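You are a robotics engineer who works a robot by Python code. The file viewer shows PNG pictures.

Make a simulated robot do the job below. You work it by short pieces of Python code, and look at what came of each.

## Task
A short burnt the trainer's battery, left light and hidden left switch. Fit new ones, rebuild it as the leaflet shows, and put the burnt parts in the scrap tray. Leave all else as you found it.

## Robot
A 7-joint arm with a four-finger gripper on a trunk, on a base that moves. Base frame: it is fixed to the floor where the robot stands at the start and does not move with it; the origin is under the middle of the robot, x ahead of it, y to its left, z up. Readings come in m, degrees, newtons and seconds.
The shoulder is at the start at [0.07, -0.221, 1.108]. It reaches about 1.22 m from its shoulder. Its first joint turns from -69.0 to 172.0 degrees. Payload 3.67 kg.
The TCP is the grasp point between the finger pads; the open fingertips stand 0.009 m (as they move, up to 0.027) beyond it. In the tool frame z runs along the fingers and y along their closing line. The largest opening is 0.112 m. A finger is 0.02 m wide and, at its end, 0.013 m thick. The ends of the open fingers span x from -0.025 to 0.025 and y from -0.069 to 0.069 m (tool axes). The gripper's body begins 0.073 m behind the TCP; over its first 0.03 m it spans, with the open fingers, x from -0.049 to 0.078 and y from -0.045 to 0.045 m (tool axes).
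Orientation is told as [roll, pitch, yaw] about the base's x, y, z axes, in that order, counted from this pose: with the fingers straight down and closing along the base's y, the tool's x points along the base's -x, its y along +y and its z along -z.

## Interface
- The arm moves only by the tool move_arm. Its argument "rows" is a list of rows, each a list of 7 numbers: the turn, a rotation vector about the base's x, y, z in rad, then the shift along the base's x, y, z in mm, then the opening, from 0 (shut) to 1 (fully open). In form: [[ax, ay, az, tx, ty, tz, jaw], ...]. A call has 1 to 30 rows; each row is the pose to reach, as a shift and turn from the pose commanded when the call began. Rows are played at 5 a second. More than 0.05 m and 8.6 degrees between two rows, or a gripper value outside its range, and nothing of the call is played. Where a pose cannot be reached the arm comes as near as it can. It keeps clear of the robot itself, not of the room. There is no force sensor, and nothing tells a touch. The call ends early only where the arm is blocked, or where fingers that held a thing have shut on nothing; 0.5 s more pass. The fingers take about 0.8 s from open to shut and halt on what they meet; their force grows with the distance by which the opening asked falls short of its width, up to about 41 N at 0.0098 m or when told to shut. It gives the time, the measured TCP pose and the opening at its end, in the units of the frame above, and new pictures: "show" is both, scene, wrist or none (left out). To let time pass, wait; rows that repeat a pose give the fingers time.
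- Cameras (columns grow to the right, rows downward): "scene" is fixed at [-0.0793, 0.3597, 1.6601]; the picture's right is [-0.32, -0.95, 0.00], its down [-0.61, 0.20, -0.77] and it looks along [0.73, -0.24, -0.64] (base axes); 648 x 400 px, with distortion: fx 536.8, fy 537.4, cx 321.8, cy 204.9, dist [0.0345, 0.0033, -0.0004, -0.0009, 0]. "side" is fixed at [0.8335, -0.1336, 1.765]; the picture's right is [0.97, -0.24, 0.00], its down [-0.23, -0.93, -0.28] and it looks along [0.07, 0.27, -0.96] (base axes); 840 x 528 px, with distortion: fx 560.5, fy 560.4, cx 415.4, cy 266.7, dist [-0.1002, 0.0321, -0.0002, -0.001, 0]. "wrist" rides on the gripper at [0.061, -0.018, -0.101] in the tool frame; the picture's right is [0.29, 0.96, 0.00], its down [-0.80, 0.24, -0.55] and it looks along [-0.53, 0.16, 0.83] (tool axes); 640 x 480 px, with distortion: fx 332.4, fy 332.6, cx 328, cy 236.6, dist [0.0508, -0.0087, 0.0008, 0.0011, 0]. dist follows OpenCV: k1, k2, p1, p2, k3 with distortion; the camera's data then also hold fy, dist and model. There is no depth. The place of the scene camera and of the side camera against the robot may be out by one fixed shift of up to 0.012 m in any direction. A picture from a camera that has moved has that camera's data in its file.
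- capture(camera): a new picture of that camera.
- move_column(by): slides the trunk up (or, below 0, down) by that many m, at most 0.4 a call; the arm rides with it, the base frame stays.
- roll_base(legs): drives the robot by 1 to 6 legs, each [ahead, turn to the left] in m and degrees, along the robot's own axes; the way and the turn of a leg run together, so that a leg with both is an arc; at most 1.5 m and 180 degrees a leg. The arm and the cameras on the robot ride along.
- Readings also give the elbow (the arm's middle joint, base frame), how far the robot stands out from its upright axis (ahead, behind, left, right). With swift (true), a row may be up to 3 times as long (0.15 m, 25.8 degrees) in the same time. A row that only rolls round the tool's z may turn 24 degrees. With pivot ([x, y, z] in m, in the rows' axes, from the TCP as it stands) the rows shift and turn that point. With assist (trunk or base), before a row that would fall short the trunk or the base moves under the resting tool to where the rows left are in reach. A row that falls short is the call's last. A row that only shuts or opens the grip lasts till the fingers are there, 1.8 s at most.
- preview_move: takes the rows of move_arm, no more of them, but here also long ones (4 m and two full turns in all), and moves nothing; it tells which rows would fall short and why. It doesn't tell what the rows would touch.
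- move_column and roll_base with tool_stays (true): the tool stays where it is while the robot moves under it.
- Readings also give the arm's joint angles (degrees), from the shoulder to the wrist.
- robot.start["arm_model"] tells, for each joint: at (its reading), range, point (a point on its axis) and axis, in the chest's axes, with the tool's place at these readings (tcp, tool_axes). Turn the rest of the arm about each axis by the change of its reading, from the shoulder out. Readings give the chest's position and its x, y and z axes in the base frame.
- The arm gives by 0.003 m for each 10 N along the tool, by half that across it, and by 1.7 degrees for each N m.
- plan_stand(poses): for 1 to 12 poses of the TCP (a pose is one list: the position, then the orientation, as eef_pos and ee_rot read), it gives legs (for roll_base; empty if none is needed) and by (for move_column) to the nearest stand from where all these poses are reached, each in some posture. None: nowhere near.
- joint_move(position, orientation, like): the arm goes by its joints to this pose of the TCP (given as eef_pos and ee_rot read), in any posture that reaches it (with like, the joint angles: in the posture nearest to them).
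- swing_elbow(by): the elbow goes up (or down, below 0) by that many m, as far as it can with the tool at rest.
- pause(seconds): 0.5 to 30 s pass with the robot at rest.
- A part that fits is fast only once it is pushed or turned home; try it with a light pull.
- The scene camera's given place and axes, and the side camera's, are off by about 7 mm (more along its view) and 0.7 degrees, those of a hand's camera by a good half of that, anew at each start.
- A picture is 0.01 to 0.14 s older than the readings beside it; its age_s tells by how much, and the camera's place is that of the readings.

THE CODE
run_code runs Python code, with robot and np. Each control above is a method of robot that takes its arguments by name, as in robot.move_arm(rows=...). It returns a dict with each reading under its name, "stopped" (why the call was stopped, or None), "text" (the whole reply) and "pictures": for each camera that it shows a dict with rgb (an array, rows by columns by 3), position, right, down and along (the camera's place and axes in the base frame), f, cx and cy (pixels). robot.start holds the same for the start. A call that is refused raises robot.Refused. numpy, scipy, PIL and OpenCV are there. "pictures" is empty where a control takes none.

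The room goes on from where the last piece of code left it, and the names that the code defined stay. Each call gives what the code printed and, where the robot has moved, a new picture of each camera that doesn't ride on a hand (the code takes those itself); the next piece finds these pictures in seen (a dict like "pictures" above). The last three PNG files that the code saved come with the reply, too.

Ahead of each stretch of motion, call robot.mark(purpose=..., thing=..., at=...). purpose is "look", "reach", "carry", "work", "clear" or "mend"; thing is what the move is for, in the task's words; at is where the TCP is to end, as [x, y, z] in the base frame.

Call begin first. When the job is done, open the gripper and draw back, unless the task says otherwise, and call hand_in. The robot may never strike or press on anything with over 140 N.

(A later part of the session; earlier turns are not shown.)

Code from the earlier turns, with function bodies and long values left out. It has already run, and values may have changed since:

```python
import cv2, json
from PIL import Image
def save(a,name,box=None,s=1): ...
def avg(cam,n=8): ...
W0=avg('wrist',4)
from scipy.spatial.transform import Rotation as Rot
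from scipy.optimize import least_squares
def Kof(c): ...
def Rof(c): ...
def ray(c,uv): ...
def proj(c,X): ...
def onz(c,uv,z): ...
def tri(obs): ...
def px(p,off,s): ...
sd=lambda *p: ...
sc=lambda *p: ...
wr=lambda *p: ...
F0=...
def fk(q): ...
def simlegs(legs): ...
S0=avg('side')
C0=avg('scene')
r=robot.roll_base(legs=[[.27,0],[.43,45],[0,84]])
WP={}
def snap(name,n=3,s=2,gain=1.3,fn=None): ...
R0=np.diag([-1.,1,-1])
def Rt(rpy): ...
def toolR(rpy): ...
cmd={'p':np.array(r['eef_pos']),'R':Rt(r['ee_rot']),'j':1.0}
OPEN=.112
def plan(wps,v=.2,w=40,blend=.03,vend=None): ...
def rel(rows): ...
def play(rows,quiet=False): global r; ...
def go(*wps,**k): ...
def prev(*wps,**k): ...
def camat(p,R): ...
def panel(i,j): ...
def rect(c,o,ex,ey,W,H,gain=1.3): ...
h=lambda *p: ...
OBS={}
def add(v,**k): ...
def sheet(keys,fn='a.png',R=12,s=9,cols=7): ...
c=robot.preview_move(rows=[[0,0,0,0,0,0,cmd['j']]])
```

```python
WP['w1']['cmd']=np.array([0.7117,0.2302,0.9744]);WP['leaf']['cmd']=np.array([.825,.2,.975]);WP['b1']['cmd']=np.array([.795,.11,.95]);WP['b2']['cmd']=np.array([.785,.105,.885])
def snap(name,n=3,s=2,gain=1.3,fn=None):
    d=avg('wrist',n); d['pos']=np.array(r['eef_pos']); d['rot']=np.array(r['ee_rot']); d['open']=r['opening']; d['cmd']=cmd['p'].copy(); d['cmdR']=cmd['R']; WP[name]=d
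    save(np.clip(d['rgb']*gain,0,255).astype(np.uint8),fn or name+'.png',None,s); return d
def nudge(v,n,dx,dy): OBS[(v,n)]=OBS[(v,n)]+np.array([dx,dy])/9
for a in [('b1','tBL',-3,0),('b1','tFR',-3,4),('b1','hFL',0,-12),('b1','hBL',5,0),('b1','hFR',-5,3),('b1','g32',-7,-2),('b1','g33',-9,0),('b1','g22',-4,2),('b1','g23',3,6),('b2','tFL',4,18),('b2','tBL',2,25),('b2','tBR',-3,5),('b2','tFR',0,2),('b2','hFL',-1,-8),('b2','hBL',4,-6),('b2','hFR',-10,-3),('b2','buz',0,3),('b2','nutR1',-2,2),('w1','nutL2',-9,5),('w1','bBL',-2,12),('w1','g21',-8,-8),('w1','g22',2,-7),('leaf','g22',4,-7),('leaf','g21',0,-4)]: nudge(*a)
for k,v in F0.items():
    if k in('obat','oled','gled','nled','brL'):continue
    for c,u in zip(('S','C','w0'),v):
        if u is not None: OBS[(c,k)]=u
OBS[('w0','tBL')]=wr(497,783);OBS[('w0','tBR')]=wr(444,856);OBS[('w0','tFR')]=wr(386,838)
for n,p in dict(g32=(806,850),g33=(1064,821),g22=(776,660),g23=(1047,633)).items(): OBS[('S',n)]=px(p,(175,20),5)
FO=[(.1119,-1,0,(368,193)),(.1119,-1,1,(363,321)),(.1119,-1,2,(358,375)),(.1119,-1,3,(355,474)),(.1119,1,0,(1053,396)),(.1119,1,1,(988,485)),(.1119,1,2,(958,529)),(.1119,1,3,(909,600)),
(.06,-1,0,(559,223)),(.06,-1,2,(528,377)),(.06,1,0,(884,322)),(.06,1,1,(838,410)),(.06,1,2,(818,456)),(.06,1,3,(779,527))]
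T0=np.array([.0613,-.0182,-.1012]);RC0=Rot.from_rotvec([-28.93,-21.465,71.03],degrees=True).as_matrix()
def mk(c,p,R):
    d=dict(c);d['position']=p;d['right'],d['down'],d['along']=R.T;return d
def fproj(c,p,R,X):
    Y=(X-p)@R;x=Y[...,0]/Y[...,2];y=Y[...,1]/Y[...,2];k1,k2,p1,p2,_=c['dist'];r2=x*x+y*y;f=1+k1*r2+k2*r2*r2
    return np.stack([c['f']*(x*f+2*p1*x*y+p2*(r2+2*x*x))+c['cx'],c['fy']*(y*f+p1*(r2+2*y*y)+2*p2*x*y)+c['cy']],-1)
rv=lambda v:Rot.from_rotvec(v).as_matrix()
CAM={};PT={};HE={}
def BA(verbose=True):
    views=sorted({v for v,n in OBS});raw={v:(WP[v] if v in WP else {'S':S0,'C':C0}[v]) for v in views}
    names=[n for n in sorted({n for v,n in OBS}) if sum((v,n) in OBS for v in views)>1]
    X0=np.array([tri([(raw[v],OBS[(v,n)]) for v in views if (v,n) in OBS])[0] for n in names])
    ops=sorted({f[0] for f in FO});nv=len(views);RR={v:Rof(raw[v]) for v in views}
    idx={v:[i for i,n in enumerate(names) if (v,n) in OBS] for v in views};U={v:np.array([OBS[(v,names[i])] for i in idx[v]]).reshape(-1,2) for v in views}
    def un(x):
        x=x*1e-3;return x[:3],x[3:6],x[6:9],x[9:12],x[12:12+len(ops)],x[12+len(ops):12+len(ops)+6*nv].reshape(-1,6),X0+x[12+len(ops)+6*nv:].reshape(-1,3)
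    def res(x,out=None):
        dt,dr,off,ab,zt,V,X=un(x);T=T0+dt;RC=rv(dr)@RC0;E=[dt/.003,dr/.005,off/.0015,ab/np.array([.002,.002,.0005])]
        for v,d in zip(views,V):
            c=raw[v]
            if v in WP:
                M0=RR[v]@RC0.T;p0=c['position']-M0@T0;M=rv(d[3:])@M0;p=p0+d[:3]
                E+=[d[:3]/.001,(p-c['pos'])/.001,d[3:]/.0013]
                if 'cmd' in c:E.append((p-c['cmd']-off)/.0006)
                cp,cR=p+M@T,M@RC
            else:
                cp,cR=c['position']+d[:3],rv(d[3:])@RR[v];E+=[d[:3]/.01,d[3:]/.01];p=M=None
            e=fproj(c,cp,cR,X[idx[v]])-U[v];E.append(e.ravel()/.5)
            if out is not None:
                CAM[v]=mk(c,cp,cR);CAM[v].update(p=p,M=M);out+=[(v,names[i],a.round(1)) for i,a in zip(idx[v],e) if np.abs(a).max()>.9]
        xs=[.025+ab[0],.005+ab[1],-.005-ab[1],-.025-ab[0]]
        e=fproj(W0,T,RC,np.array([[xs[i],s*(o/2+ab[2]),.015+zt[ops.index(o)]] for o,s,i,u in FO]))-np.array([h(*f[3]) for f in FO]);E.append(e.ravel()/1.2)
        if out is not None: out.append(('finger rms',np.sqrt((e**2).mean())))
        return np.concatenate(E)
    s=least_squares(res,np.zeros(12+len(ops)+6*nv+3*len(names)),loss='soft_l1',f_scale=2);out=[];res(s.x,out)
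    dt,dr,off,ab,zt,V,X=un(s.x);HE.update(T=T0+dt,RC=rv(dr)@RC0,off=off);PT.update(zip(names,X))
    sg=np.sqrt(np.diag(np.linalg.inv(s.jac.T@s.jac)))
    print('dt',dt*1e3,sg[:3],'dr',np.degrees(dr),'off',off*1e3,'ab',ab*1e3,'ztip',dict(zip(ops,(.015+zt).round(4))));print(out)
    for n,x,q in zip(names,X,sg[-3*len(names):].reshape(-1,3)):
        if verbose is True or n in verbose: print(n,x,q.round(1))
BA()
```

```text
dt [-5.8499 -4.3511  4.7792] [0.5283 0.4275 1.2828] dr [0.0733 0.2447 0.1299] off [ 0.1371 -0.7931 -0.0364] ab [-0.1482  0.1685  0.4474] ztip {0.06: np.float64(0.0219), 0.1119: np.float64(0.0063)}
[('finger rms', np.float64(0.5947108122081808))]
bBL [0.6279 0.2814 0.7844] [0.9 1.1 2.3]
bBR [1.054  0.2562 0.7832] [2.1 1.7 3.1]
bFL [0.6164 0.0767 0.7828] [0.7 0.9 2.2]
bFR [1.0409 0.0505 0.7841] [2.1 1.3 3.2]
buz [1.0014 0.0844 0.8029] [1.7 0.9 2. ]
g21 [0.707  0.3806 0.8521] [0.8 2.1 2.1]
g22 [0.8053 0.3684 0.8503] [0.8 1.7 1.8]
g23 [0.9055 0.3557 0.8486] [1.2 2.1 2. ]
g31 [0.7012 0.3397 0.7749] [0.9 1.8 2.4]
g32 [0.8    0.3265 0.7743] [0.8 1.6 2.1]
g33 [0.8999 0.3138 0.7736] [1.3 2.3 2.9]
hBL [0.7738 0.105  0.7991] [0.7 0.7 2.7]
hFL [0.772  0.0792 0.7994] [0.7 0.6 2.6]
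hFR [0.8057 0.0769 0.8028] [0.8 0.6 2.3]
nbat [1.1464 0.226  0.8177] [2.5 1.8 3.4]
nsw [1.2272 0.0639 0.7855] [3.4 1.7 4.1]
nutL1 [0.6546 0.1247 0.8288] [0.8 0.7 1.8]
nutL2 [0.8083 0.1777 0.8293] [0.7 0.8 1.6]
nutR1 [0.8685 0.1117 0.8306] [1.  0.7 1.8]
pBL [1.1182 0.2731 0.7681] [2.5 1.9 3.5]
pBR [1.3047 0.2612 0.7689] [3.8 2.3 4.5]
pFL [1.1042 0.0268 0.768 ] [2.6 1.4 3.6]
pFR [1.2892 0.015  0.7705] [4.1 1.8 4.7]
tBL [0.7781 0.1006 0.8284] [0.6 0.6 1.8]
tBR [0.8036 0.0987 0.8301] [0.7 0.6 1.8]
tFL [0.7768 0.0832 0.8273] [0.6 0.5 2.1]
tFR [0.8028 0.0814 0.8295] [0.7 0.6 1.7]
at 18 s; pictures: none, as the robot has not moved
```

```python
import inspect
def BA(verbose=True):
    views=sorted({v for v,n in OBS});raw={v:(WP[v] if v in WP else {'S':S0,'C':C0}[v]) for v in views}
    names=[n for n in sorted({n for v,n in OBS}) if sum((v,n) in OBS for v in views)>1]
    X0=np.array([PT[n] if n in PT else tri([(cam(v),OBS[(v,n)]) for v in views if (v,n) in OBS])[0] for n in names])
    ops=sorted({f[0] for f in FO});nv=len(views);RR={v:Rof(raw[v]) for v in views}
    idx={v:[i for i,n in enumerate(names) if (v,n) in OBS] for v in views};U={v:np.array([OBS[(v,names[i])] for i in idx[v]]).reshape(-1,2) for v in views}
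    def un(x):
        x=x*1e-3;return x[:3],x[3:6],x[6:9],x[9:12],x[12:12+len(ops)],x[12+len(ops):12+len(ops)+6*nv].reshape(-1,6),X0+x[12+len(ops)+6*nv:].reshape(-1,3)
    def res(x,out=None):
        dt,dr,off,ab,zt,V,X=un(x);T=T0+dt;RC=rv(dr)@RC0;E=[dt/.005,dr/.006,off/.0015,ab/np.array([.002,.002,.0005]),[(zt[-1]+.015-.0086)/.0005]]
        for v,d in zip(views,V):
            c=raw[v]
            if v in WP:
                M0=RR[v]@RC0.T;p0=c['position']-M0@T0;M=rv(d[3:])@M0;p=p0+d[:3]
                E+=[d[:3]/.001,(p-c['pos'])/.001,d[3:]/.0013]
                if 'cmd' in c:E.append((p-c['cmd']-off)/.0006)
                cp,cR=p+M@T,M@RC
            else:
                cp,cR=c['position']+d[:3],rv(d[3:])@RR[v];E+=[d[:3]/.012,d[3:]/.012];p=M=None
            e=fproj(c,cp,cR,X[idx[v]])-U[v];E.append(e.ravel()/.5)
            if out is not None:
                CAM[v]=mk(c,cp,cR);CAM[v].update(p=p,M=M);out+=[(v,names[i],a.round(1)) for i,a in zip(idx[v],e) if np.abs(a).max()>.9]
        xs=[.025+ab[0],.005+ab[1],-.005-ab[1],-.025-ab[0]]
        e=fproj(W0,T,RC,np.array([[xs[i],s*(o/2+ab[2]),.015+zt[ops.index(o)]] for o,s,i,u in FO]))-np.array([h(*f[3]) for f in FO]);E.append(e.ravel()/1.)
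        if out is not None: out.append(('finger rms',float(np.sqrt((e**2).mean()))))
        return np.concatenate(E)
    s=least_squares(res,np.zeros(12+len(ops)+6*nv+3*len(names)),loss='soft_l1',f_scale=2);out=[];res(s.x,out)
    dt,dr,off,ab,zt,V,X=un(s.x);HE.update(T=T0+dt,RC=rv(dr)@RC0,off=off);PT.update(zip(names,X))
    sg=np.sqrt(np.diag(np.linalg.inv(s.jac.T@s.jac)))
    print('dt',dt*1e3,sg[:3],'dr',np.degrees(dr),'off',off*1e3,'ab',ab*1e3,'ztip',ops,(.015+zt).round(4));print(out)
    for n,x,q in zip(names,X,sg[-3*len(names):].reshape(-1,3)):
        if verbose is True or n in verbose: print(n,x,q.round(1))
def cam(v):
    if v in CAM: return CAM[v]
    c=WP[v];M=Rof(c)@RC0.T;p=(c['position']-M@T0+c['pos']+2.5*(c['cmd']+HE['off']))/4.5 if 'cmd' in c else (c['position']-M@T0+c['pos'])/2
    d=mk(c,p+M@HE['T'],M@HE['RC']);d.update(p=p,M=M);return d
def fixed(v,n=4):
    d=dict(CAM[v]);d['rgb']=avg({'S':'side','C':'scene'}[v],n)['rgb'];return d
def zoom(c,X,R=40,s=10,pts=None,fn='a.png',gain=1.4,lines=None):
    u=proj(c,X)[0] if len(X)==3 else np.array(X);x0,y0=int(u[0]-R),int(u[1]-R)
    M=np.array([[s,0,-s*x0+(s-1)/2],[0,s,-s*y0+(s-1)/2]]);t=np.clip(cv2.warpAffine(c['rgb'],M,(2*R*s,2*R*s),flags=cv2.INTER_CUBIC)*gain,0,255).astype(np.uint8)
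    f=lambda P:(proj(c,np.array(P,float))*s+M[:,2])
    if pts is not None:
        for q in f(pts): cv2.drawMarker(t,(int(round(q[0])),int(round(q[1]))),(255,0,0),cv2.MARKER_CROSS,9,1)
    for L in lines or []: cv2.polylines(t,[f(L).round().astype(np.int32)],False,(0,255,0),1)
    if fn: Image.fromarray(t).save(fn);print(fn,'off',(x0,y0),'s',s)
    return t
BA()
c=fixed('C');b=cam('b2')
zoom(c,b['p'],pts=[b['p']+b['M']@[x,y,.024] for x in(-.025,.025) for y in(-.03,.03)],gain=2);
```

```text
dt [-5.7658 -4.5745  6.5372] [0.4997 0.4159 0.6812] dr [0.0076 0.2921 0.1245] off [ 0.1306 -0.7617 -0.0156] ab [-0.076   0.1886  0.619 ] ztip [0.06, 0.1119] [0.0241 0.0084]
[('finger rms', 0.592020503515133)]
bBL [0.6278 0.2814 0.7827] [0.9 1.1 2. ]
bBR [1.054  0.2563 0.7813] [2.1 1.7 3.1]
bFL [0.6162 0.0767 0.7812] [0.7 1.  1.9]
bFR [1.041  0.0505 0.782 ] [2.2 1.3 3.1]
buz [1.0014 0.0844 0.8008] [1.7 0.9 1.7]
g21 [0.7071 0.3805 0.8504] [0.8 2.1 1.9]
g22 [0.8052 0.3682 0.8487] [0.8 1.7 1.6]
g23 [0.9053 0.3558 0.8469] [1.2 2.1 1.8]
g31 [0.7012 0.3395 0.7734] [0.9 1.8 2.2]
g32 [0.7998 0.3263 0.773 ] [0.8 1.6 1.9]
g33 [0.8996 0.3139 0.772 ] [1.3 2.3 2.8]
hBL [0.7736 0.1051 0.7973] [0.7 0.7 2.5]
hFL [0.7718 0.0792 0.7976] [0.6 0.6 2.3]
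hFR [0.8055 0.0769 0.8009] [0.8 0.6 2.1]
nbat [1.1465 0.2261 0.8158] [2.6 1.8 3.3]
nsw [1.2275 0.0639 0.7833] [3.5 1.7 4.1]
nutL1 [0.6544 0.1247 0.8272] [0.8 0.7 1.6]
nutL2 [0.8082 0.1777 0.8277] [0.7 0.8 1.3]
nutR1 [0.8684 0.1117 0.8288] [1.  0.6 1.4]
pBL [1.1183 0.2732 0.7661] [2.5 1.9 3.5]
pBR [1.3051 0.2614 0.7668] [4.  2.4 4.6]
pFL [1.1043 0.0268 0.7659] [2.6 1.4 3.6]
pFR [1.2898 0.015  0.7681] [4.3 1.8 4.8]
tBL [0.7779 0.1006 0.8266] [0.6 0.6 1.4]
tBR [0.8034 0.0987 0.8283] [0.7 0.6 1.4]
tFL [0.7766 0.0832 0.8255] [0.6 0.5 1.8]
tFR [0.8026 0.0814 0.8277] [0.7 0.6 1.4]
a.png off (261, 178) s 10
at 18 s; pictures: a.png
```

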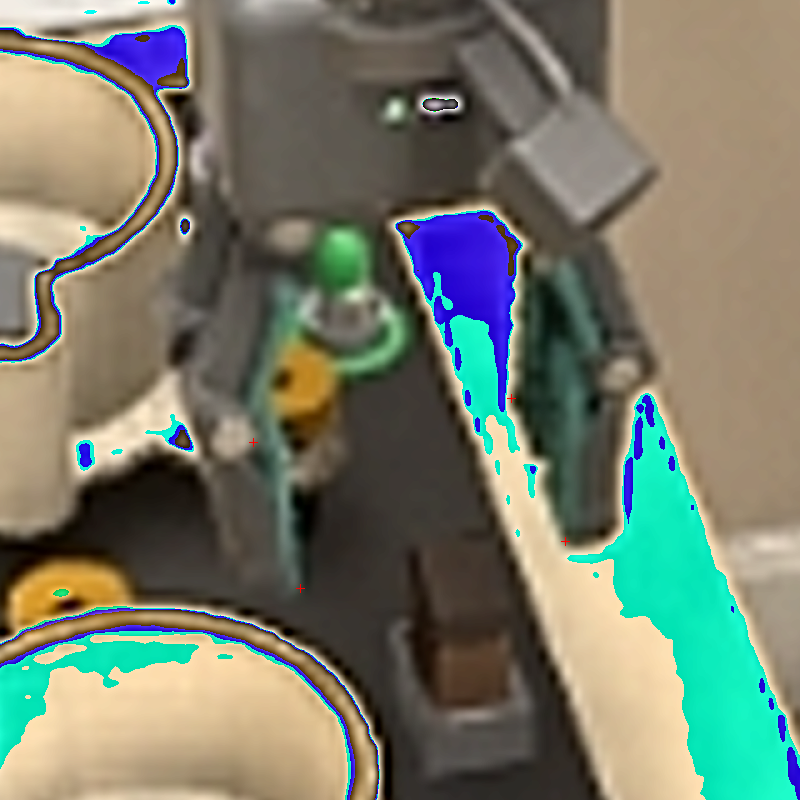

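```python
def recenter():
    o=HE['off'].copy();cmd['p']=cmd['p']+o
    for c in WP.values():
        if 'cmd' in c:c['cmd']=c['cmd']+o
    HE['off']=np.zeros(3)
recenter()
def plan(wps,v=.2,w=40,sm=.3):
    P=[cmd['p']];Rs=[cmd['R']];J=[cmd['j']]
    for p,o,j in wps:
        P.append(P[-1] if p is None else np.array(p,float))
        Rs.append(Rs[-1] if o is None else o if isinstance(o,Rot) else Rt([0,0,o]) if np.isscalar(o) else Rt(o))
        J.append(J[-1] if j is None else min(1,j/OPEN))
    vs=v if hasattr(v,'__len__') else [v]*len(wps);n=len(wps)
    D=[(Rs[i+1]*Rs[i].inv()).as_rotvec() for i in range(n)]
    T=np.array([max(np.linalg.norm(P[i+1]-P[i])/vs[i],np.degrees(np.linalg.norm(D[i]))/w,abs(J[i+1]-J[i])*.8,.02) for i in range(n)])
    t0=np.r_[0,np.cumsum(T)];N=int(np.ceil((t0[-1]+sm)/.2-1e-6));rows=[]
    for k in range(1,N+1):
        t=(t0[-1]+sm)*k/N-np.linspace(0,sm,21);p=P[0].copy();R=Rs[0];j=J[0]
        for i in range(n):
            s=np.clip((t-t0[i])/T[i],0,1).mean();p=p+s*(P[i+1]-P[i]);R=Rot.from_rotvec(s*D[i])*R;j+=s*(J[i+1]-J[i])
        rows.append((p,R,j))
    return rows
def grip(o): return play([(cmd['p'].copy(),cmd['R'],o/OPEN)])
up=lambda dz:cmd['p']+[0,0,dz]
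def mark(p,t,at): robot.mark(purpose=p,thing=t,at=[float(a) for a in at])
print('tray',[onz(CAM['S'],u,.79) for u in[(460,76),(537,65),(544,102),(467,115)]])
BAT=np.array([.7899,.091,.833]);YB=-3.6
go((BAT+[0,0,.03],YB,.036),(BAT,None,None),v=[.08,.06]);grip(0);snap('b3')
mark('work','burnt battery',BAT+[0,0,.04])
go((up(.04),None,None),v=.04);snap('b4');
```

```text
tray [array([1.0993, 0.5064, 0.79  ]), array([1.2639, 0.4955, 0.79  ]), array([1.2496, 0.407 , 0.79  ]), array([1.0879, 0.4144, 0.79  ])]
t 19.5 pos [0.7907, 0.0912, 0.8317] err mm [ 0.8  0.2 -1.3] rot [0.0, 0.2, -3.4] open 0.0366 q [136.4, 28.3, 27.1, 135.8, -79.3, -39.0, 163.4]
t 20.3 pos [0.7909, 0.0916, 0.8316] err mm [ 1.   0.6 -1.4] rot [0.0, 0.2, -3.4] open 0.0177 q [136.4, 28.3, 27.1, 135.8, -79.4, -39.0, 163.4]
t 22.0 pos [0.789, 0.0929, 0.8722] err mm [-0.9  1.9 -0.8] rot [0.0, 0.2, -3.4] open 0.0177 q [140.1, 30.6, 29.4, 136.0, -73.5, -43.0, 159.1]
at 22 s; pictures: scene, side, b3.png, b4.png
```

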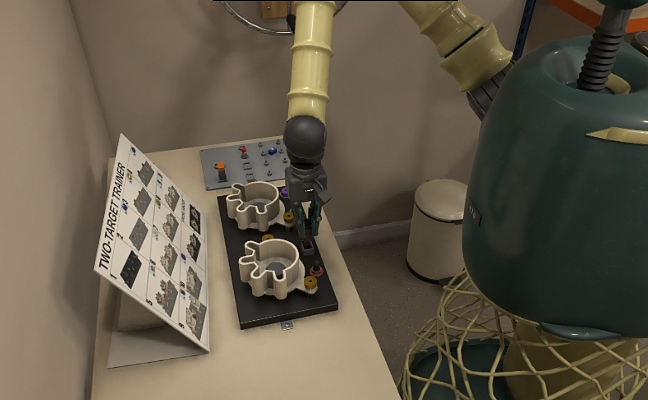

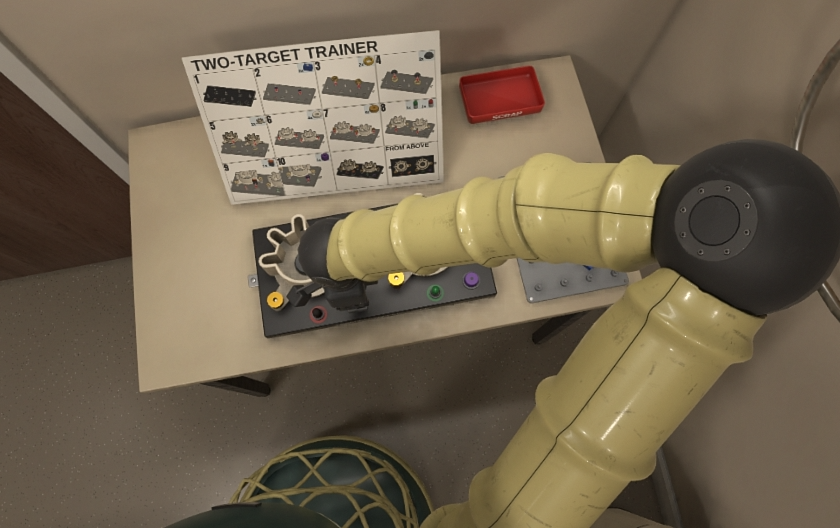

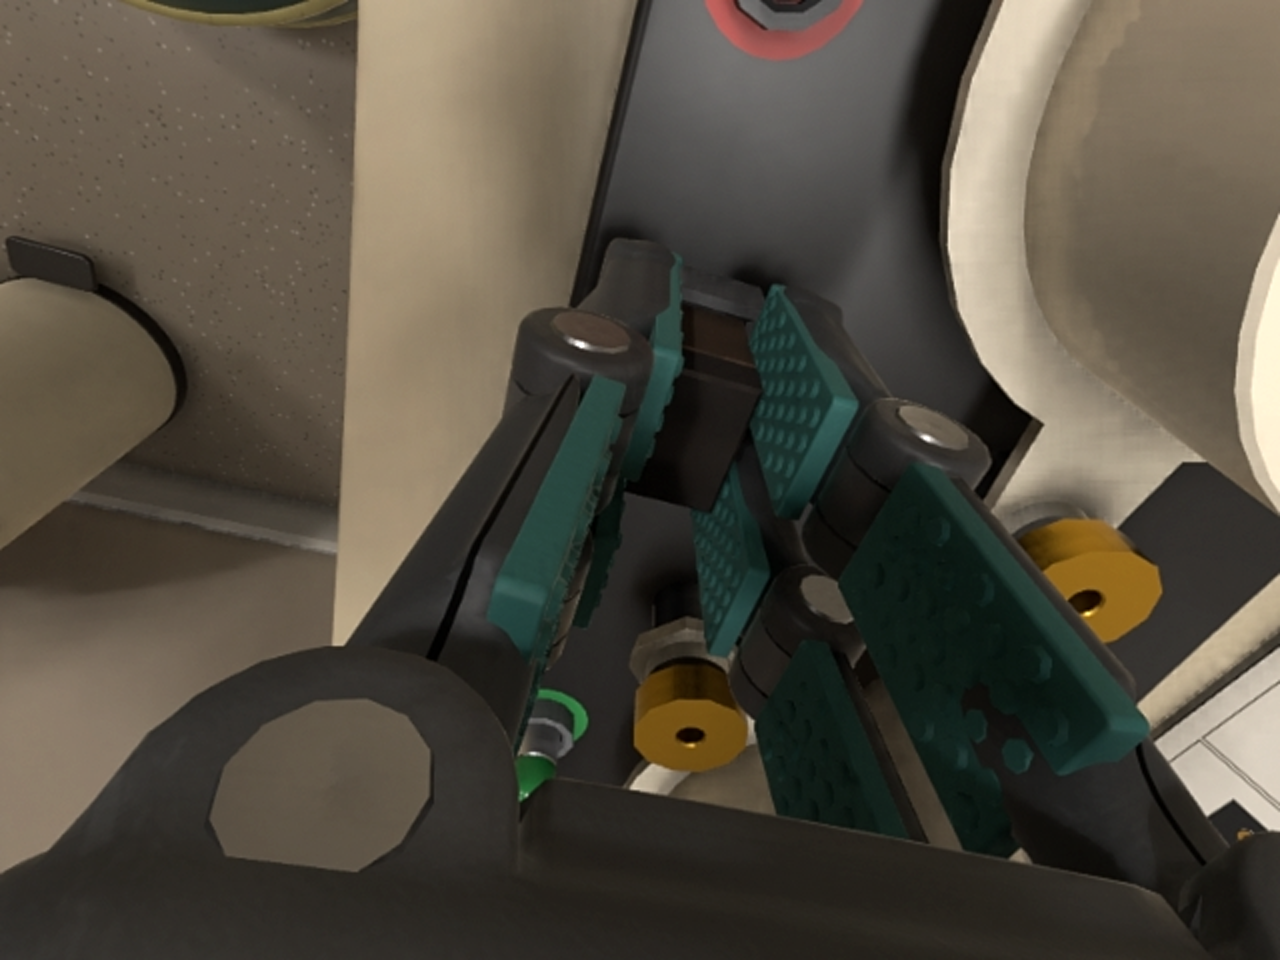

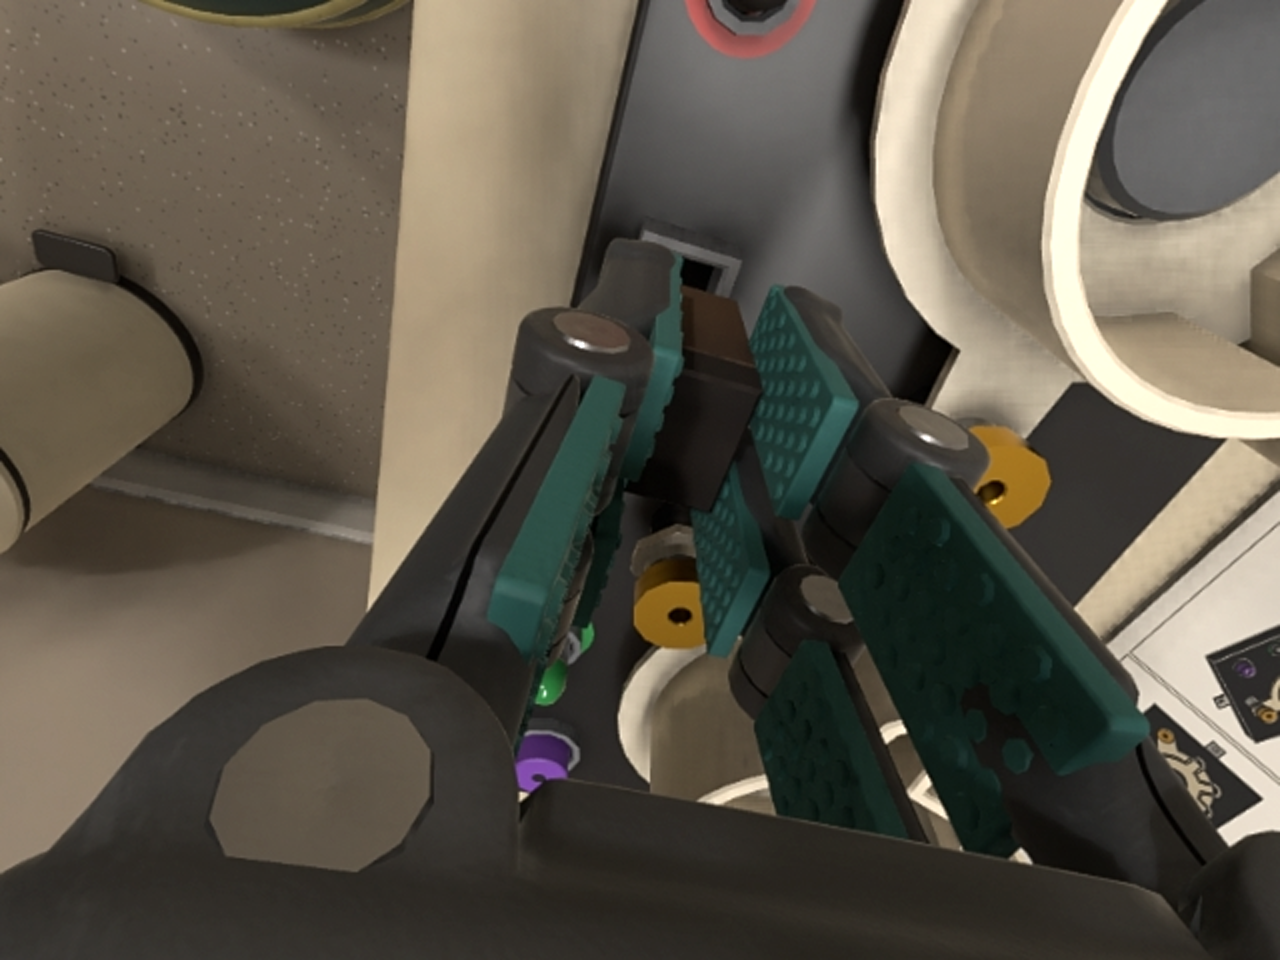

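```python
mark('carry','burnt battery',[1.135,.455,.82])
go(([.80,.088,.935],None,None),([1.09,.15,.94],30,None),v=[.15,.22]);snap('t1');print(r['elbow'],r['chest position'])
go(([1.135,.44,.90],45,None),([1.135,.455,.86],None,None),v=[.22,.12]);snap('t2');print(r['elbow'],r['chest position'])
```

```text
t 25.4 pos [1.0892, 0.1529, 0.9404] err mm [-0.8  2.9  0.4] rot [-0.1, 0.4, 29.8] open 0.0177 q [151.7, 61.0, 19.4, 116.0, -70.9, -69.2, 85.2]
[1.2507, -0.2709, 1.3211] [0.553, -0.384, 1.1084]
t 28.1 pos [1.1331, 0.4569, 0.8599] err mm [-1.9  1.9 -0.1] rot [0.2, 0.3, 44.9] open 0.0177 q [113.1, 36.4, 38.6, 65.4, -54.8, -67.1, 48.8]
[1.1323, 0.0082, 1.2508] [0.553, -0.3839, 1.1078]
at 28 s; pictures: scene, side, t1.png, t2.png
```

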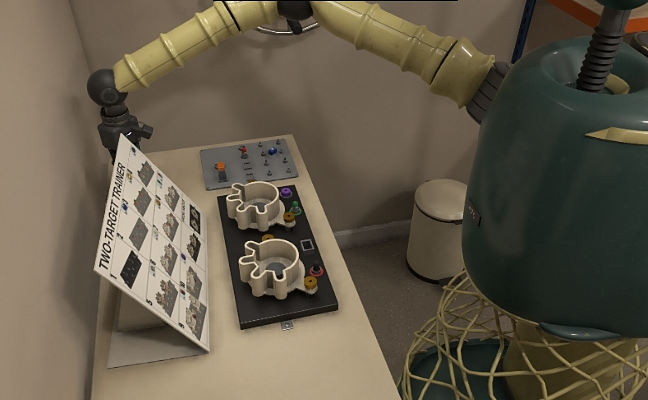

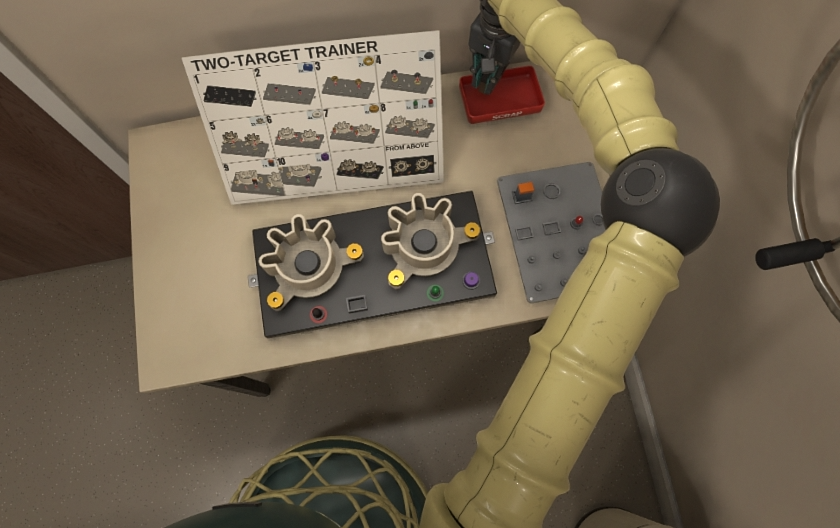

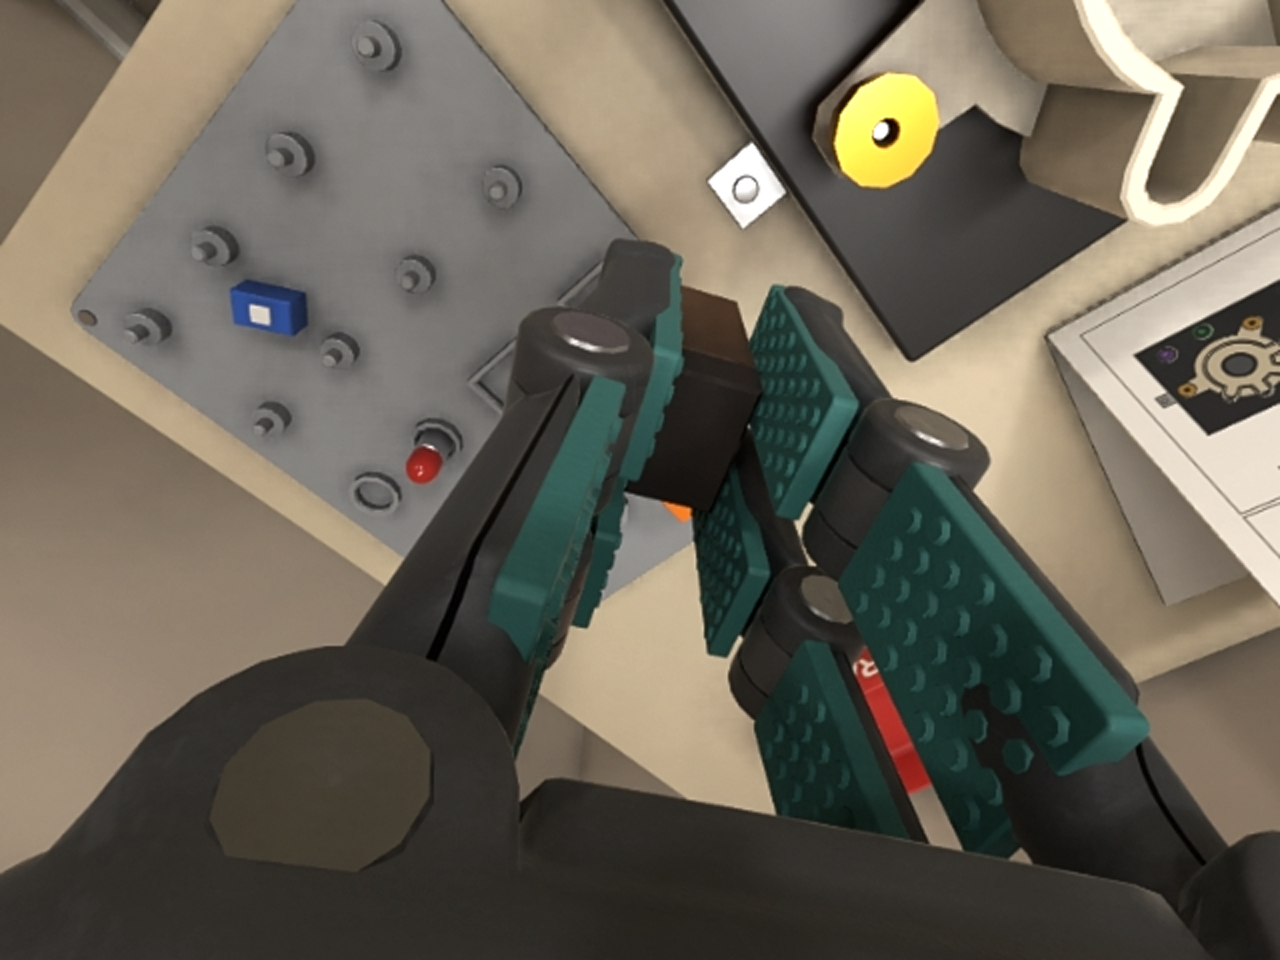

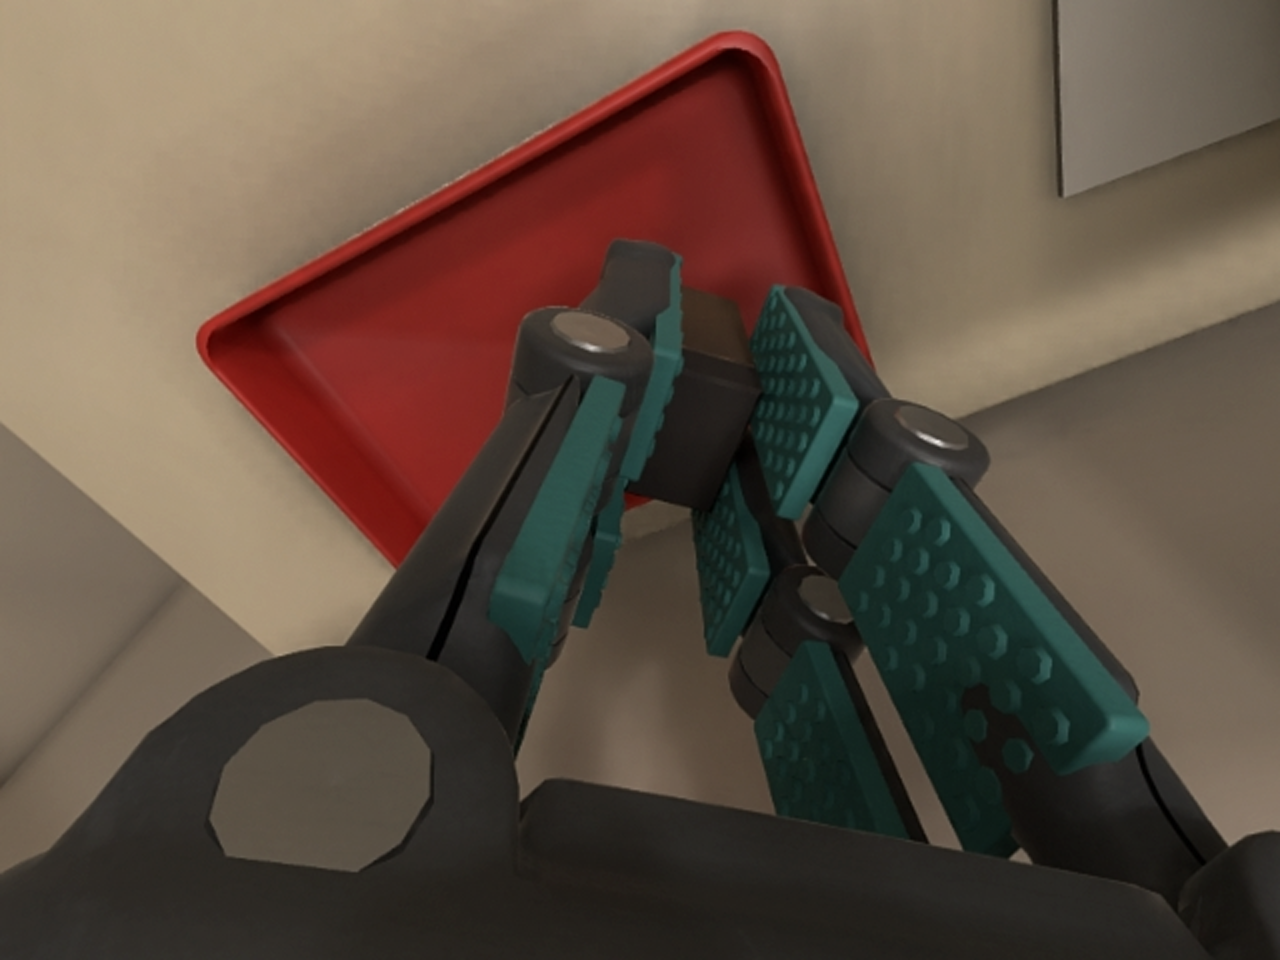

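```python
def rep(vs):
    for k in vs:
        c=WP[k];M=Rof(c)@RC0.T;print(k,'read',((c['pos']-c['cmd'])*1e3).round(1),'cam',((c['position']-M@T0-c['cmd'])*1e3).round(1),'fit',((cam(k)['p']-c['cmd'])*1e3).round(1),Rot.from_matrix(M@R0).as_euler('xyz',degrees=True).round(2))
add('b3',nutR1=(690,735),nutL2=(1086,602));add('b4',nutR1=(680,615),nutL2=(991,492),hFL=(644,231),hBL=(741,261),buz=(539,778))
add('t1',bBR=(912,361),pFR=(88,317),nsw=(259,315),nutR2=(886,132),brR=(746,189));OBS[('S','nutR2')]=sd(949,319);OBS[('S','brR')]=sd(1016,351)
add('t2',trFL=(750,38),trFR=(200,338));OBS[('S','trFL')]=h(935,234);OBS[('S','trFR')]=h(1085,205)
BA();rep(['w1','leaf','b1','b2','b3','b4','t1','t2'])
```

```text
dt [-6.023  -4.2403  6.2566] [0.4438 0.3722 0.6328] dr [0.1091 0.4524 0.2329] off [-0.2522  0.4634 -0.1159] ab [-0.0788  0.1832  0.6116] ztip [0.06, 0.1119] [0.024  0.0083]
[('S', 'trFL', array([1.9, 0.4])), ('finger rms', 0.583609639856557)]
bBL [0.6282 0.281  0.7833] [0.8 1.  1.9]
bBR [1.053  0.2556 0.781 ] [0.8 1.2 1.9]
bFL [0.616  0.0769 0.7814] [0.6 0.9 1.8]
bFR [1.0407 0.0502 0.78  ] [1.4 1.1 2.5]
brR [1.0608 0.1618 0.7642] [0.8 1.5 5.9]
buz [1.0011 0.0842 0.7996] [1.2 0.6 1.3]
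g21 [0.7072 0.3807 0.8498] [0.7 1.9 1.8]
g22 [0.8055 0.3681 0.848 ] [0.6 1.4 1.4]
g23 [0.9054 0.355  0.8464] [0.9 1.7 1.6]
g31 [0.7014 0.3393 0.7731] [0.8 1.6 2.1]
g32 [0.8    0.3258 0.7726] [0.7 1.3 1.8]
g33 [0.8995 0.3128 0.772 ] [1.  1.9 2.4]
hBL [0.7735 0.1047 0.7977] [0.6 0.5 2.1]
hFL [0.7717 0.0791 0.7985] [0.5 0.4 2. ]
hFR [0.8054 0.0768 0.8005] [0.7 0.5 1.9]
nbat [1.1463 0.2253 0.8138] [1.7 1.4 2.7]
nsw [1.2277 0.0635 0.7802] [1.8 0.9 2.6]
nutL1 [0.6545 0.1248 0.8276] [0.7 0.6 1.4]
nutL2 [0.8079 0.1774 0.828 ] [0.5 0.6 1. ]
nutR1 [0.8686 0.1117 0.8275] [0.8 0.5 1. ]
nutR2 [1.0221 0.1643 0.8267] [0.7 1.2 3.4]
pBL [1.118  0.2723 0.7643] [1.6 1.4 2.9]
pBR [1.3047 0.2603 0.764 ] [2.4 1.6 3.5]
pFL [1.104  0.0264 0.7633] [1.6 1.1 2.8]
pFR [1.2902 0.0146 0.7632] [2.1 1.1 2.5]
tBL [0.7778 0.1006 0.8263] [0.5 0.5 1.3]
tBR [0.8033 0.0986 0.8278] [0.6 0.5 1.2]
tFL [0.7764 0.0831 0.8256] [0.5 0.4 1.6]
tFR [0.8025 0.0814 0.8273] [0.6 0.4 1.2]
trFL [1.0928 0.4123 0.7791] [0.7 0.7 3. ]
trFR [1.2433 0.4031 0.7913] [1.9 0.7 2.5]
w1 read [-0.1  0.8  0. ] cam [-0.3  0.3 -0. ] fit [-0.5  0.6 -0.2] [-0.07 -0.   80.74]
leaf read [ 0.4 -0.6  2. ] cam [-0.  -0.6  2. ] fit [ 0.3 -0.5  0.6] [  0.21 -37.93  71.73]
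b1 read [-0.3 -0.  -0.8] cam [-0.9 -0.2 -0.9] fit [-0.3  0.2 -0.3] [ 0.19  0.28 44.98]
b2 read [ 1.5  1.6 -1.6] cam [ 1.1 -1.8 -0.3] fit [ 0.4  0.1 -1. ] [-0.13 -0.01 -3.51]
b3 read [ 1.   0.6 -1.4] cam [ 0.1 -0.1 -0.2] fit [ 0.5  0.1 -0.4] [ 0.11  0.12 -3.41]
b4 read [-0.9  1.9 -0.8] cam [ 0.  -0.1 -0.8] fit [-1.   1.1  0.1] [-0.1   0.08 -3.36]
t1 read [-0.8  2.9  0.4] cam [-1.6  2.1  0.7] fit [-0.5  0.9  0.1] [-0.04  0.42 29.92]
t2 read [-1.9  1.9 -0.1] cam [-0.1  0.5  0.1] fit [-0.8  1.1  0.1] [ 0.2   0.39 44.86]
at 28 s; pictures: none, as the robot has not moved
```

```python
go(([1.14,.455,.817],None,None),v=.07)
mark('clear','burnt battery',[1.14,.455,.87])
grip(.032);go(([1.14,.455,.87],None,None),v=.14);snap('t3',s=1)
def circ(c,r_,z,n=48,a0=0,a1=360):
    a=np.radians(np.linspace(a0,a1,n+1));return np.c_[c[0]+r_*np.cos(a),c[1]+r_*np.sin(a),np.full(n+1,z)]
def fitc(obs,z,fixz=False,rad=None):
    """obs: {view:[2x pixels on the circle]}"""
    L=[ray(cam(v),h(*u)) for v,us in obs.items() for u in us];O=np.array([l[0] for l in L]);D=np.array([l[1] for l in L])
    f=lambda z:(O+D*((z-O[:,2])/D[:,2])[:,None])[:,:2]
    m=f(z).mean(0);res=lambda x:np.r_[np.linalg.norm(f(x[3])-x[:2],axis=1)-x[2],(x[3]-z)*(10 if fixz else .01),0 if rad is None else 10*(x[2]-rad)]*1e3
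    A=np.c_[2*f(z),np.ones(len(O))];s0=np.linalg.lstsq(A,(f(z)**2).sum(1),rcond=None)[0]
    s=least_squares(res,[*s0[:2],np.linalg.norm(f(z)-s0[:2],axis=1).mean(),z],x_scale=1e-3);print('c',s.x[:2],'r %.4f z %.4f'%tuple(s.x[2:]),'res',s.fun[:-2].round(1));return s.x
def top(v,c,z,R=.03,N=600,gain=1.4,grid=.01):
    k=cam(v) if isinstance(v,str) else v;s=2*R/N;t=rect(k,np.array([c[0]-R,c[1]+R,z]),np.array([s,0,0]),np.array([0,-s,0]),N,N,gain)
    for i in np.arange(-int(R/grid),int(R/grid)+1):
        for j in np.arange(-int(R/grid),int(R/grid)+1): cv2.drawMarker(t,(int(round(N/2+i*grid/s)),int(round(N/2+j*grid/s))),(0,255,0) if i or j else (255,0,255),cv2.MARKER_CROSS,7,1)
    return t
fitc({'b1':[(805,58),(842,110),(900,45),(878,96),(822,15)],'b2':[(630,0),(693,57),(753,0),(650,40),(733,40)],'b3':[(706,0),(775,61),(863,0),(730,42),(830,42)],'b4':[(687,0),(745,57),(815,0)]},.781)
fitc({'b1':[(1012,126),(900,158),(812,228),(772,320)],'b2':[(829,10),(806,130),(832,265)],'b3':[(998,5),(947,220),(985,375)],'b4':[(908,5),(874,160),(905,295)]},.805)
fitc({'b1':[(1060,204),(940,237),(860,318),(833,400)],'b2':[(990,5),(938,210),(990,355),(1120,413)],'b4':[(1128,5),(1041,240),(1100,385),(1230,438)],'w1':[(478,50),(500,145),(859,30)]},.855)
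fitc({'b1':[(895,343),(938,386),(1015,315),(975,275)],'b2':[(1025,140),(1085,207),(1245,50),(1200,152),(1065,45)],'b4':[(1113,145),(1170,217),(1160,40)],'w1':[(602,60),(660,145),(730,65)]},.81)
save(np.hstack([zoom(cam('b1'),h(855,60),40,8,fn=None,gain=2.),zoom(cam('w0'),wr(530,510),25,13,fn=None,gain=2.5)[:640],zoom(cam('t1'),h(432,450),25,13,fn=None)[:640]]),'a.png')
save(np.hstack([zoom(cam('b3'),h(690,690),55,7,fn=None,gain=3.),zoom(cam('b3'),h(1080,570),55,7,fn=None,gain=2.)]),'b.png')
```

```text
t 29.6 pos [1.1393, 0.4565, 0.8161] err mm [-0.7  1.5 -0.9] rot [0.2, 0.3, 45.0] open 0.0177 q [109.7, 36.4, 38.9, 64.3, -55.4, -64.6, 48.4]
t 30.2 pos [1.1401, 0.4563, 0.8167] err mm [ 0.1  1.3 -0.3] rot [0.3, 0.4, 44.9] open 0.0316 q [109.7, 36.4, 38.9, 64.2, -55.3, -64.7, 48.3]
t 31.6 pos [1.1381, 0.4562, 0.8685] err mm [-1.9  1.2 -1.5] rot [0.3, 0.4, 44.9] open 0.0316 q [113.4, 36.7, 38.9, 65.1, -54.9, -67.8, 48.5]
c [0.7179 0.0912] r 0.0152 z 0.7846 res [-0.1 -0.   0.   0.4  0.4 -0.3 -0.5 -0.4 -0.3  0.1 -0.   0.6  0.1  0.5  0.5 -0.3 -0.3 -0.4]
c [0.7203 0.1834] r 0.0640 z 0.8098 res [ 0.1 -1.7 -0.5 -0.5  0.3  0.1 -0.3  0.6  0.4  0.7  0.4  0.2 -0.1]
c [0.7205 0.1814] r 0.0500 z 0.8596 res [-0.6  0.9  0.4  0.6  0.1 -0.5 -0.4  0.3 -0.7  0.4 -0.4  0.2 -0.2 -0.4  0.4]
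c [0.7204 0.1828] r 0.0202 z 0.8192 res [ 0.3 -0.1 -0.4  0.4 -0.4 -0.3  0.   0.2 -1.   0.3  0.2  0.4 -0.  -0.2  0.5]
at 32 s; pictures: scene, side, t3.png, a.png, b.png
```

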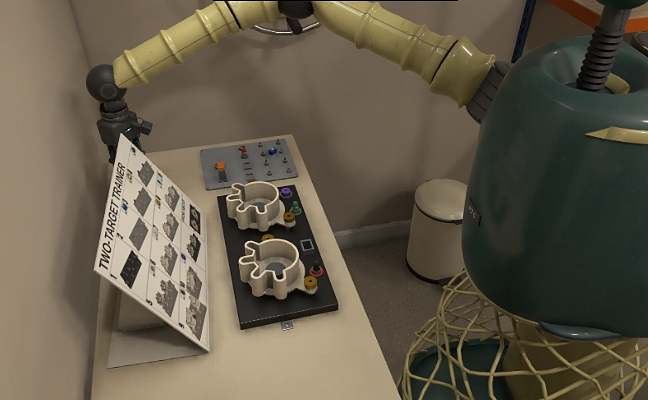

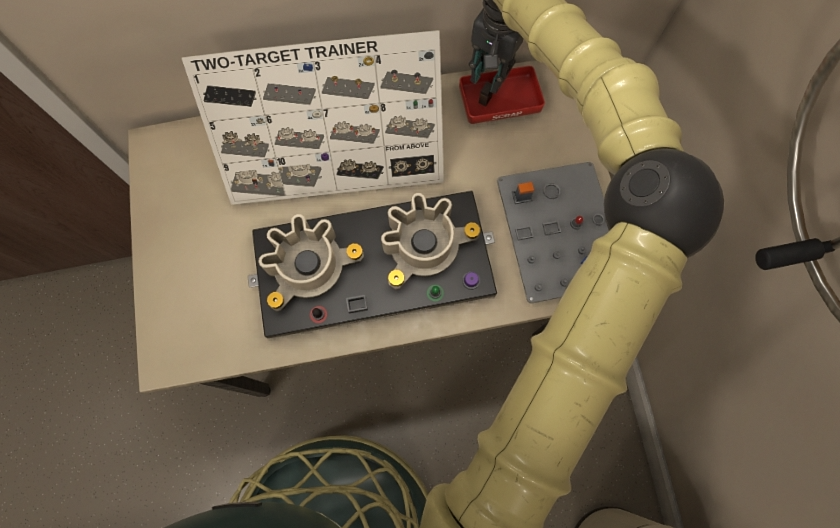

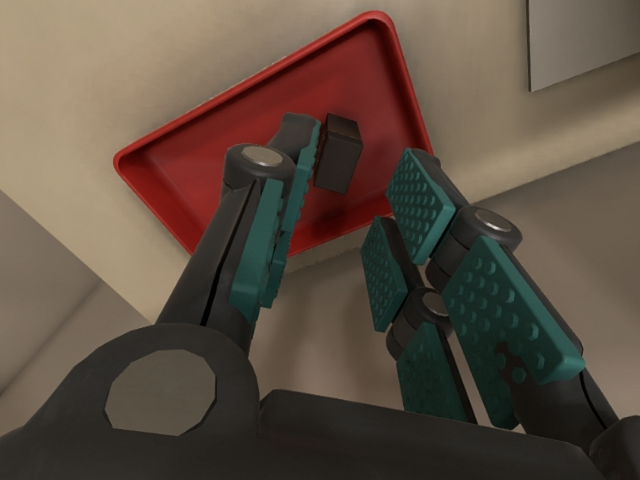

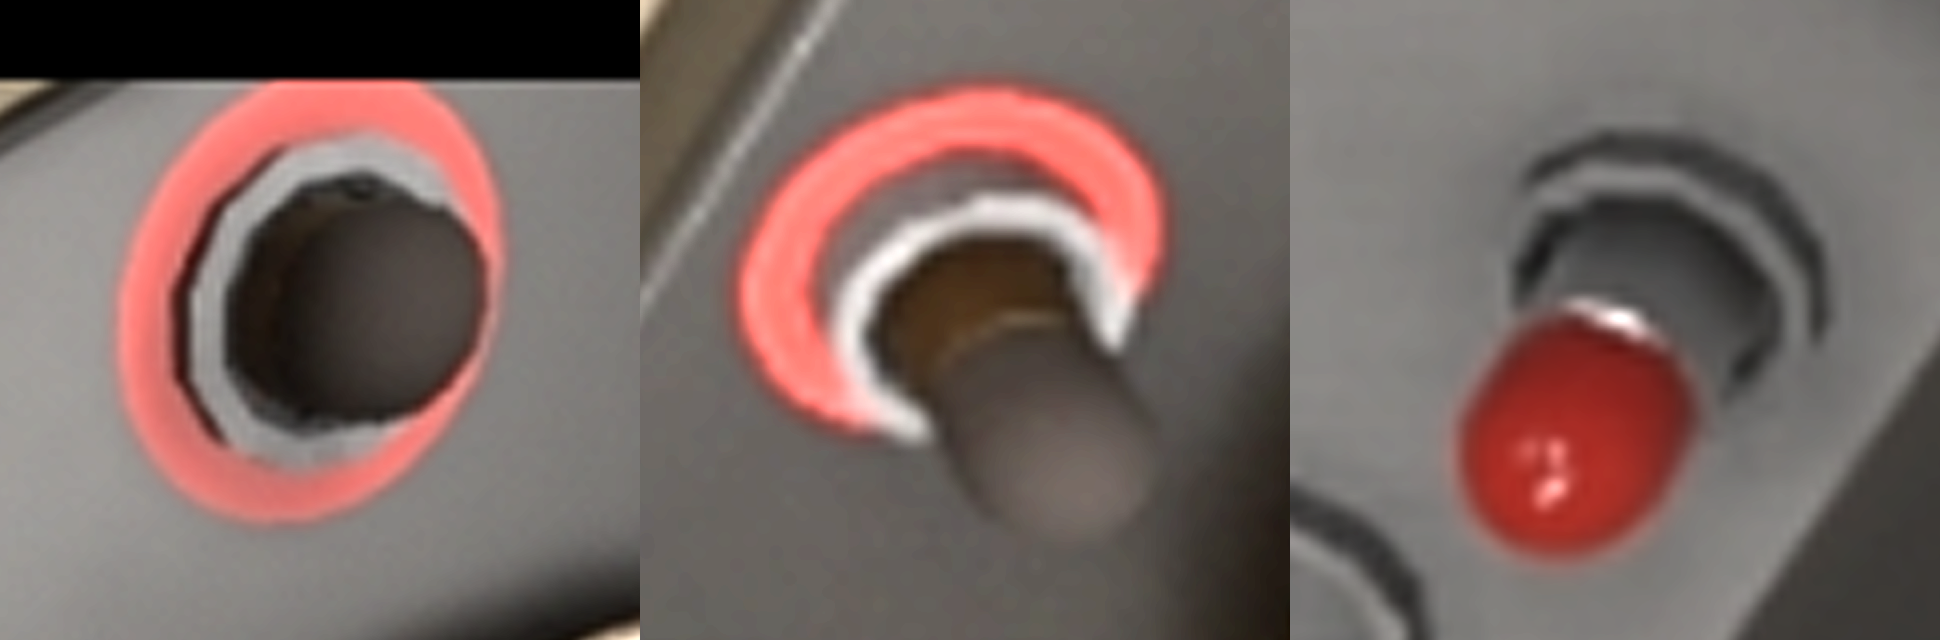

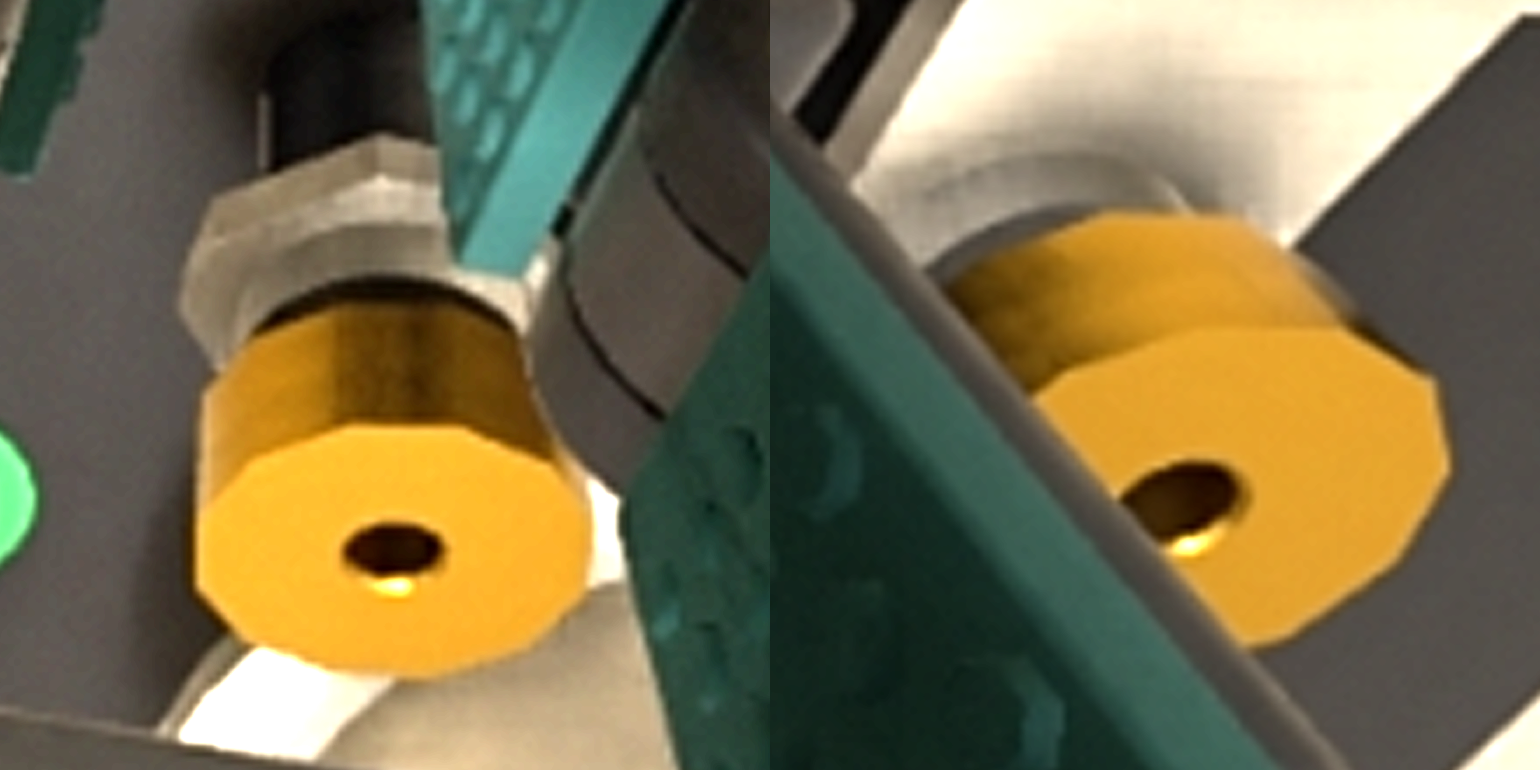

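```python
def tcp_for(X,yaw,tx=0,ty=0,tz=0): return np.array(X,float)-toolR([0,0,yaw])@[tx,ty,tz]
LED=np.array([.718,.091])
mark('reach','burnt light',tcp_for([*LED,.82],86,-.015))
go(([1.12,.32,.925],60,None),([.80,.10,.915],82,None),(tcp_for([*LED,.86],86,-.015),86,None),v=[.25,.23,.16],sm=.4) if False else None
go(([1.12,.32,.925],60,None),([.78,.085,.915],82,None),(tcp_for([*LED,.865],86,-.015),86,None),v=[.22,.23,.14],sm=.4);snap('l1')
print(tri([(cam('b1'),h(872,52)),(cam('w0'),wr(554,543)),(cam('S'),F0['oled'][0]),(cam('C'),F0['oled'][1])]))
zoom(cam('l1'),[*LED,.79],45,10,lines=[circ(LED,.0152,.782),circ(LED,.0105,.79),circ(LED,.006,.808)],gain=2.);
```

```text
t 35.8 pos [0.7145, 0.0768, 0.8656] err mm [-2.5  0.8  0.6] rot [-0.2, 0.2, 85.9] open 0.0316 q [131.1, 29.2, 42.8, 137.1, -78.8, -49.8, 83.4]
(array([0.7178, 0.0903, 0.8087]), [array([-0.4,  1.2]), array([-0.3,  1.2]), array([-0.2, -0.4]), array([0.7, 0.5])])
a.png off (283, 133) s 10
at 36 s; pictures: scene, side, l1.png, a.png
```

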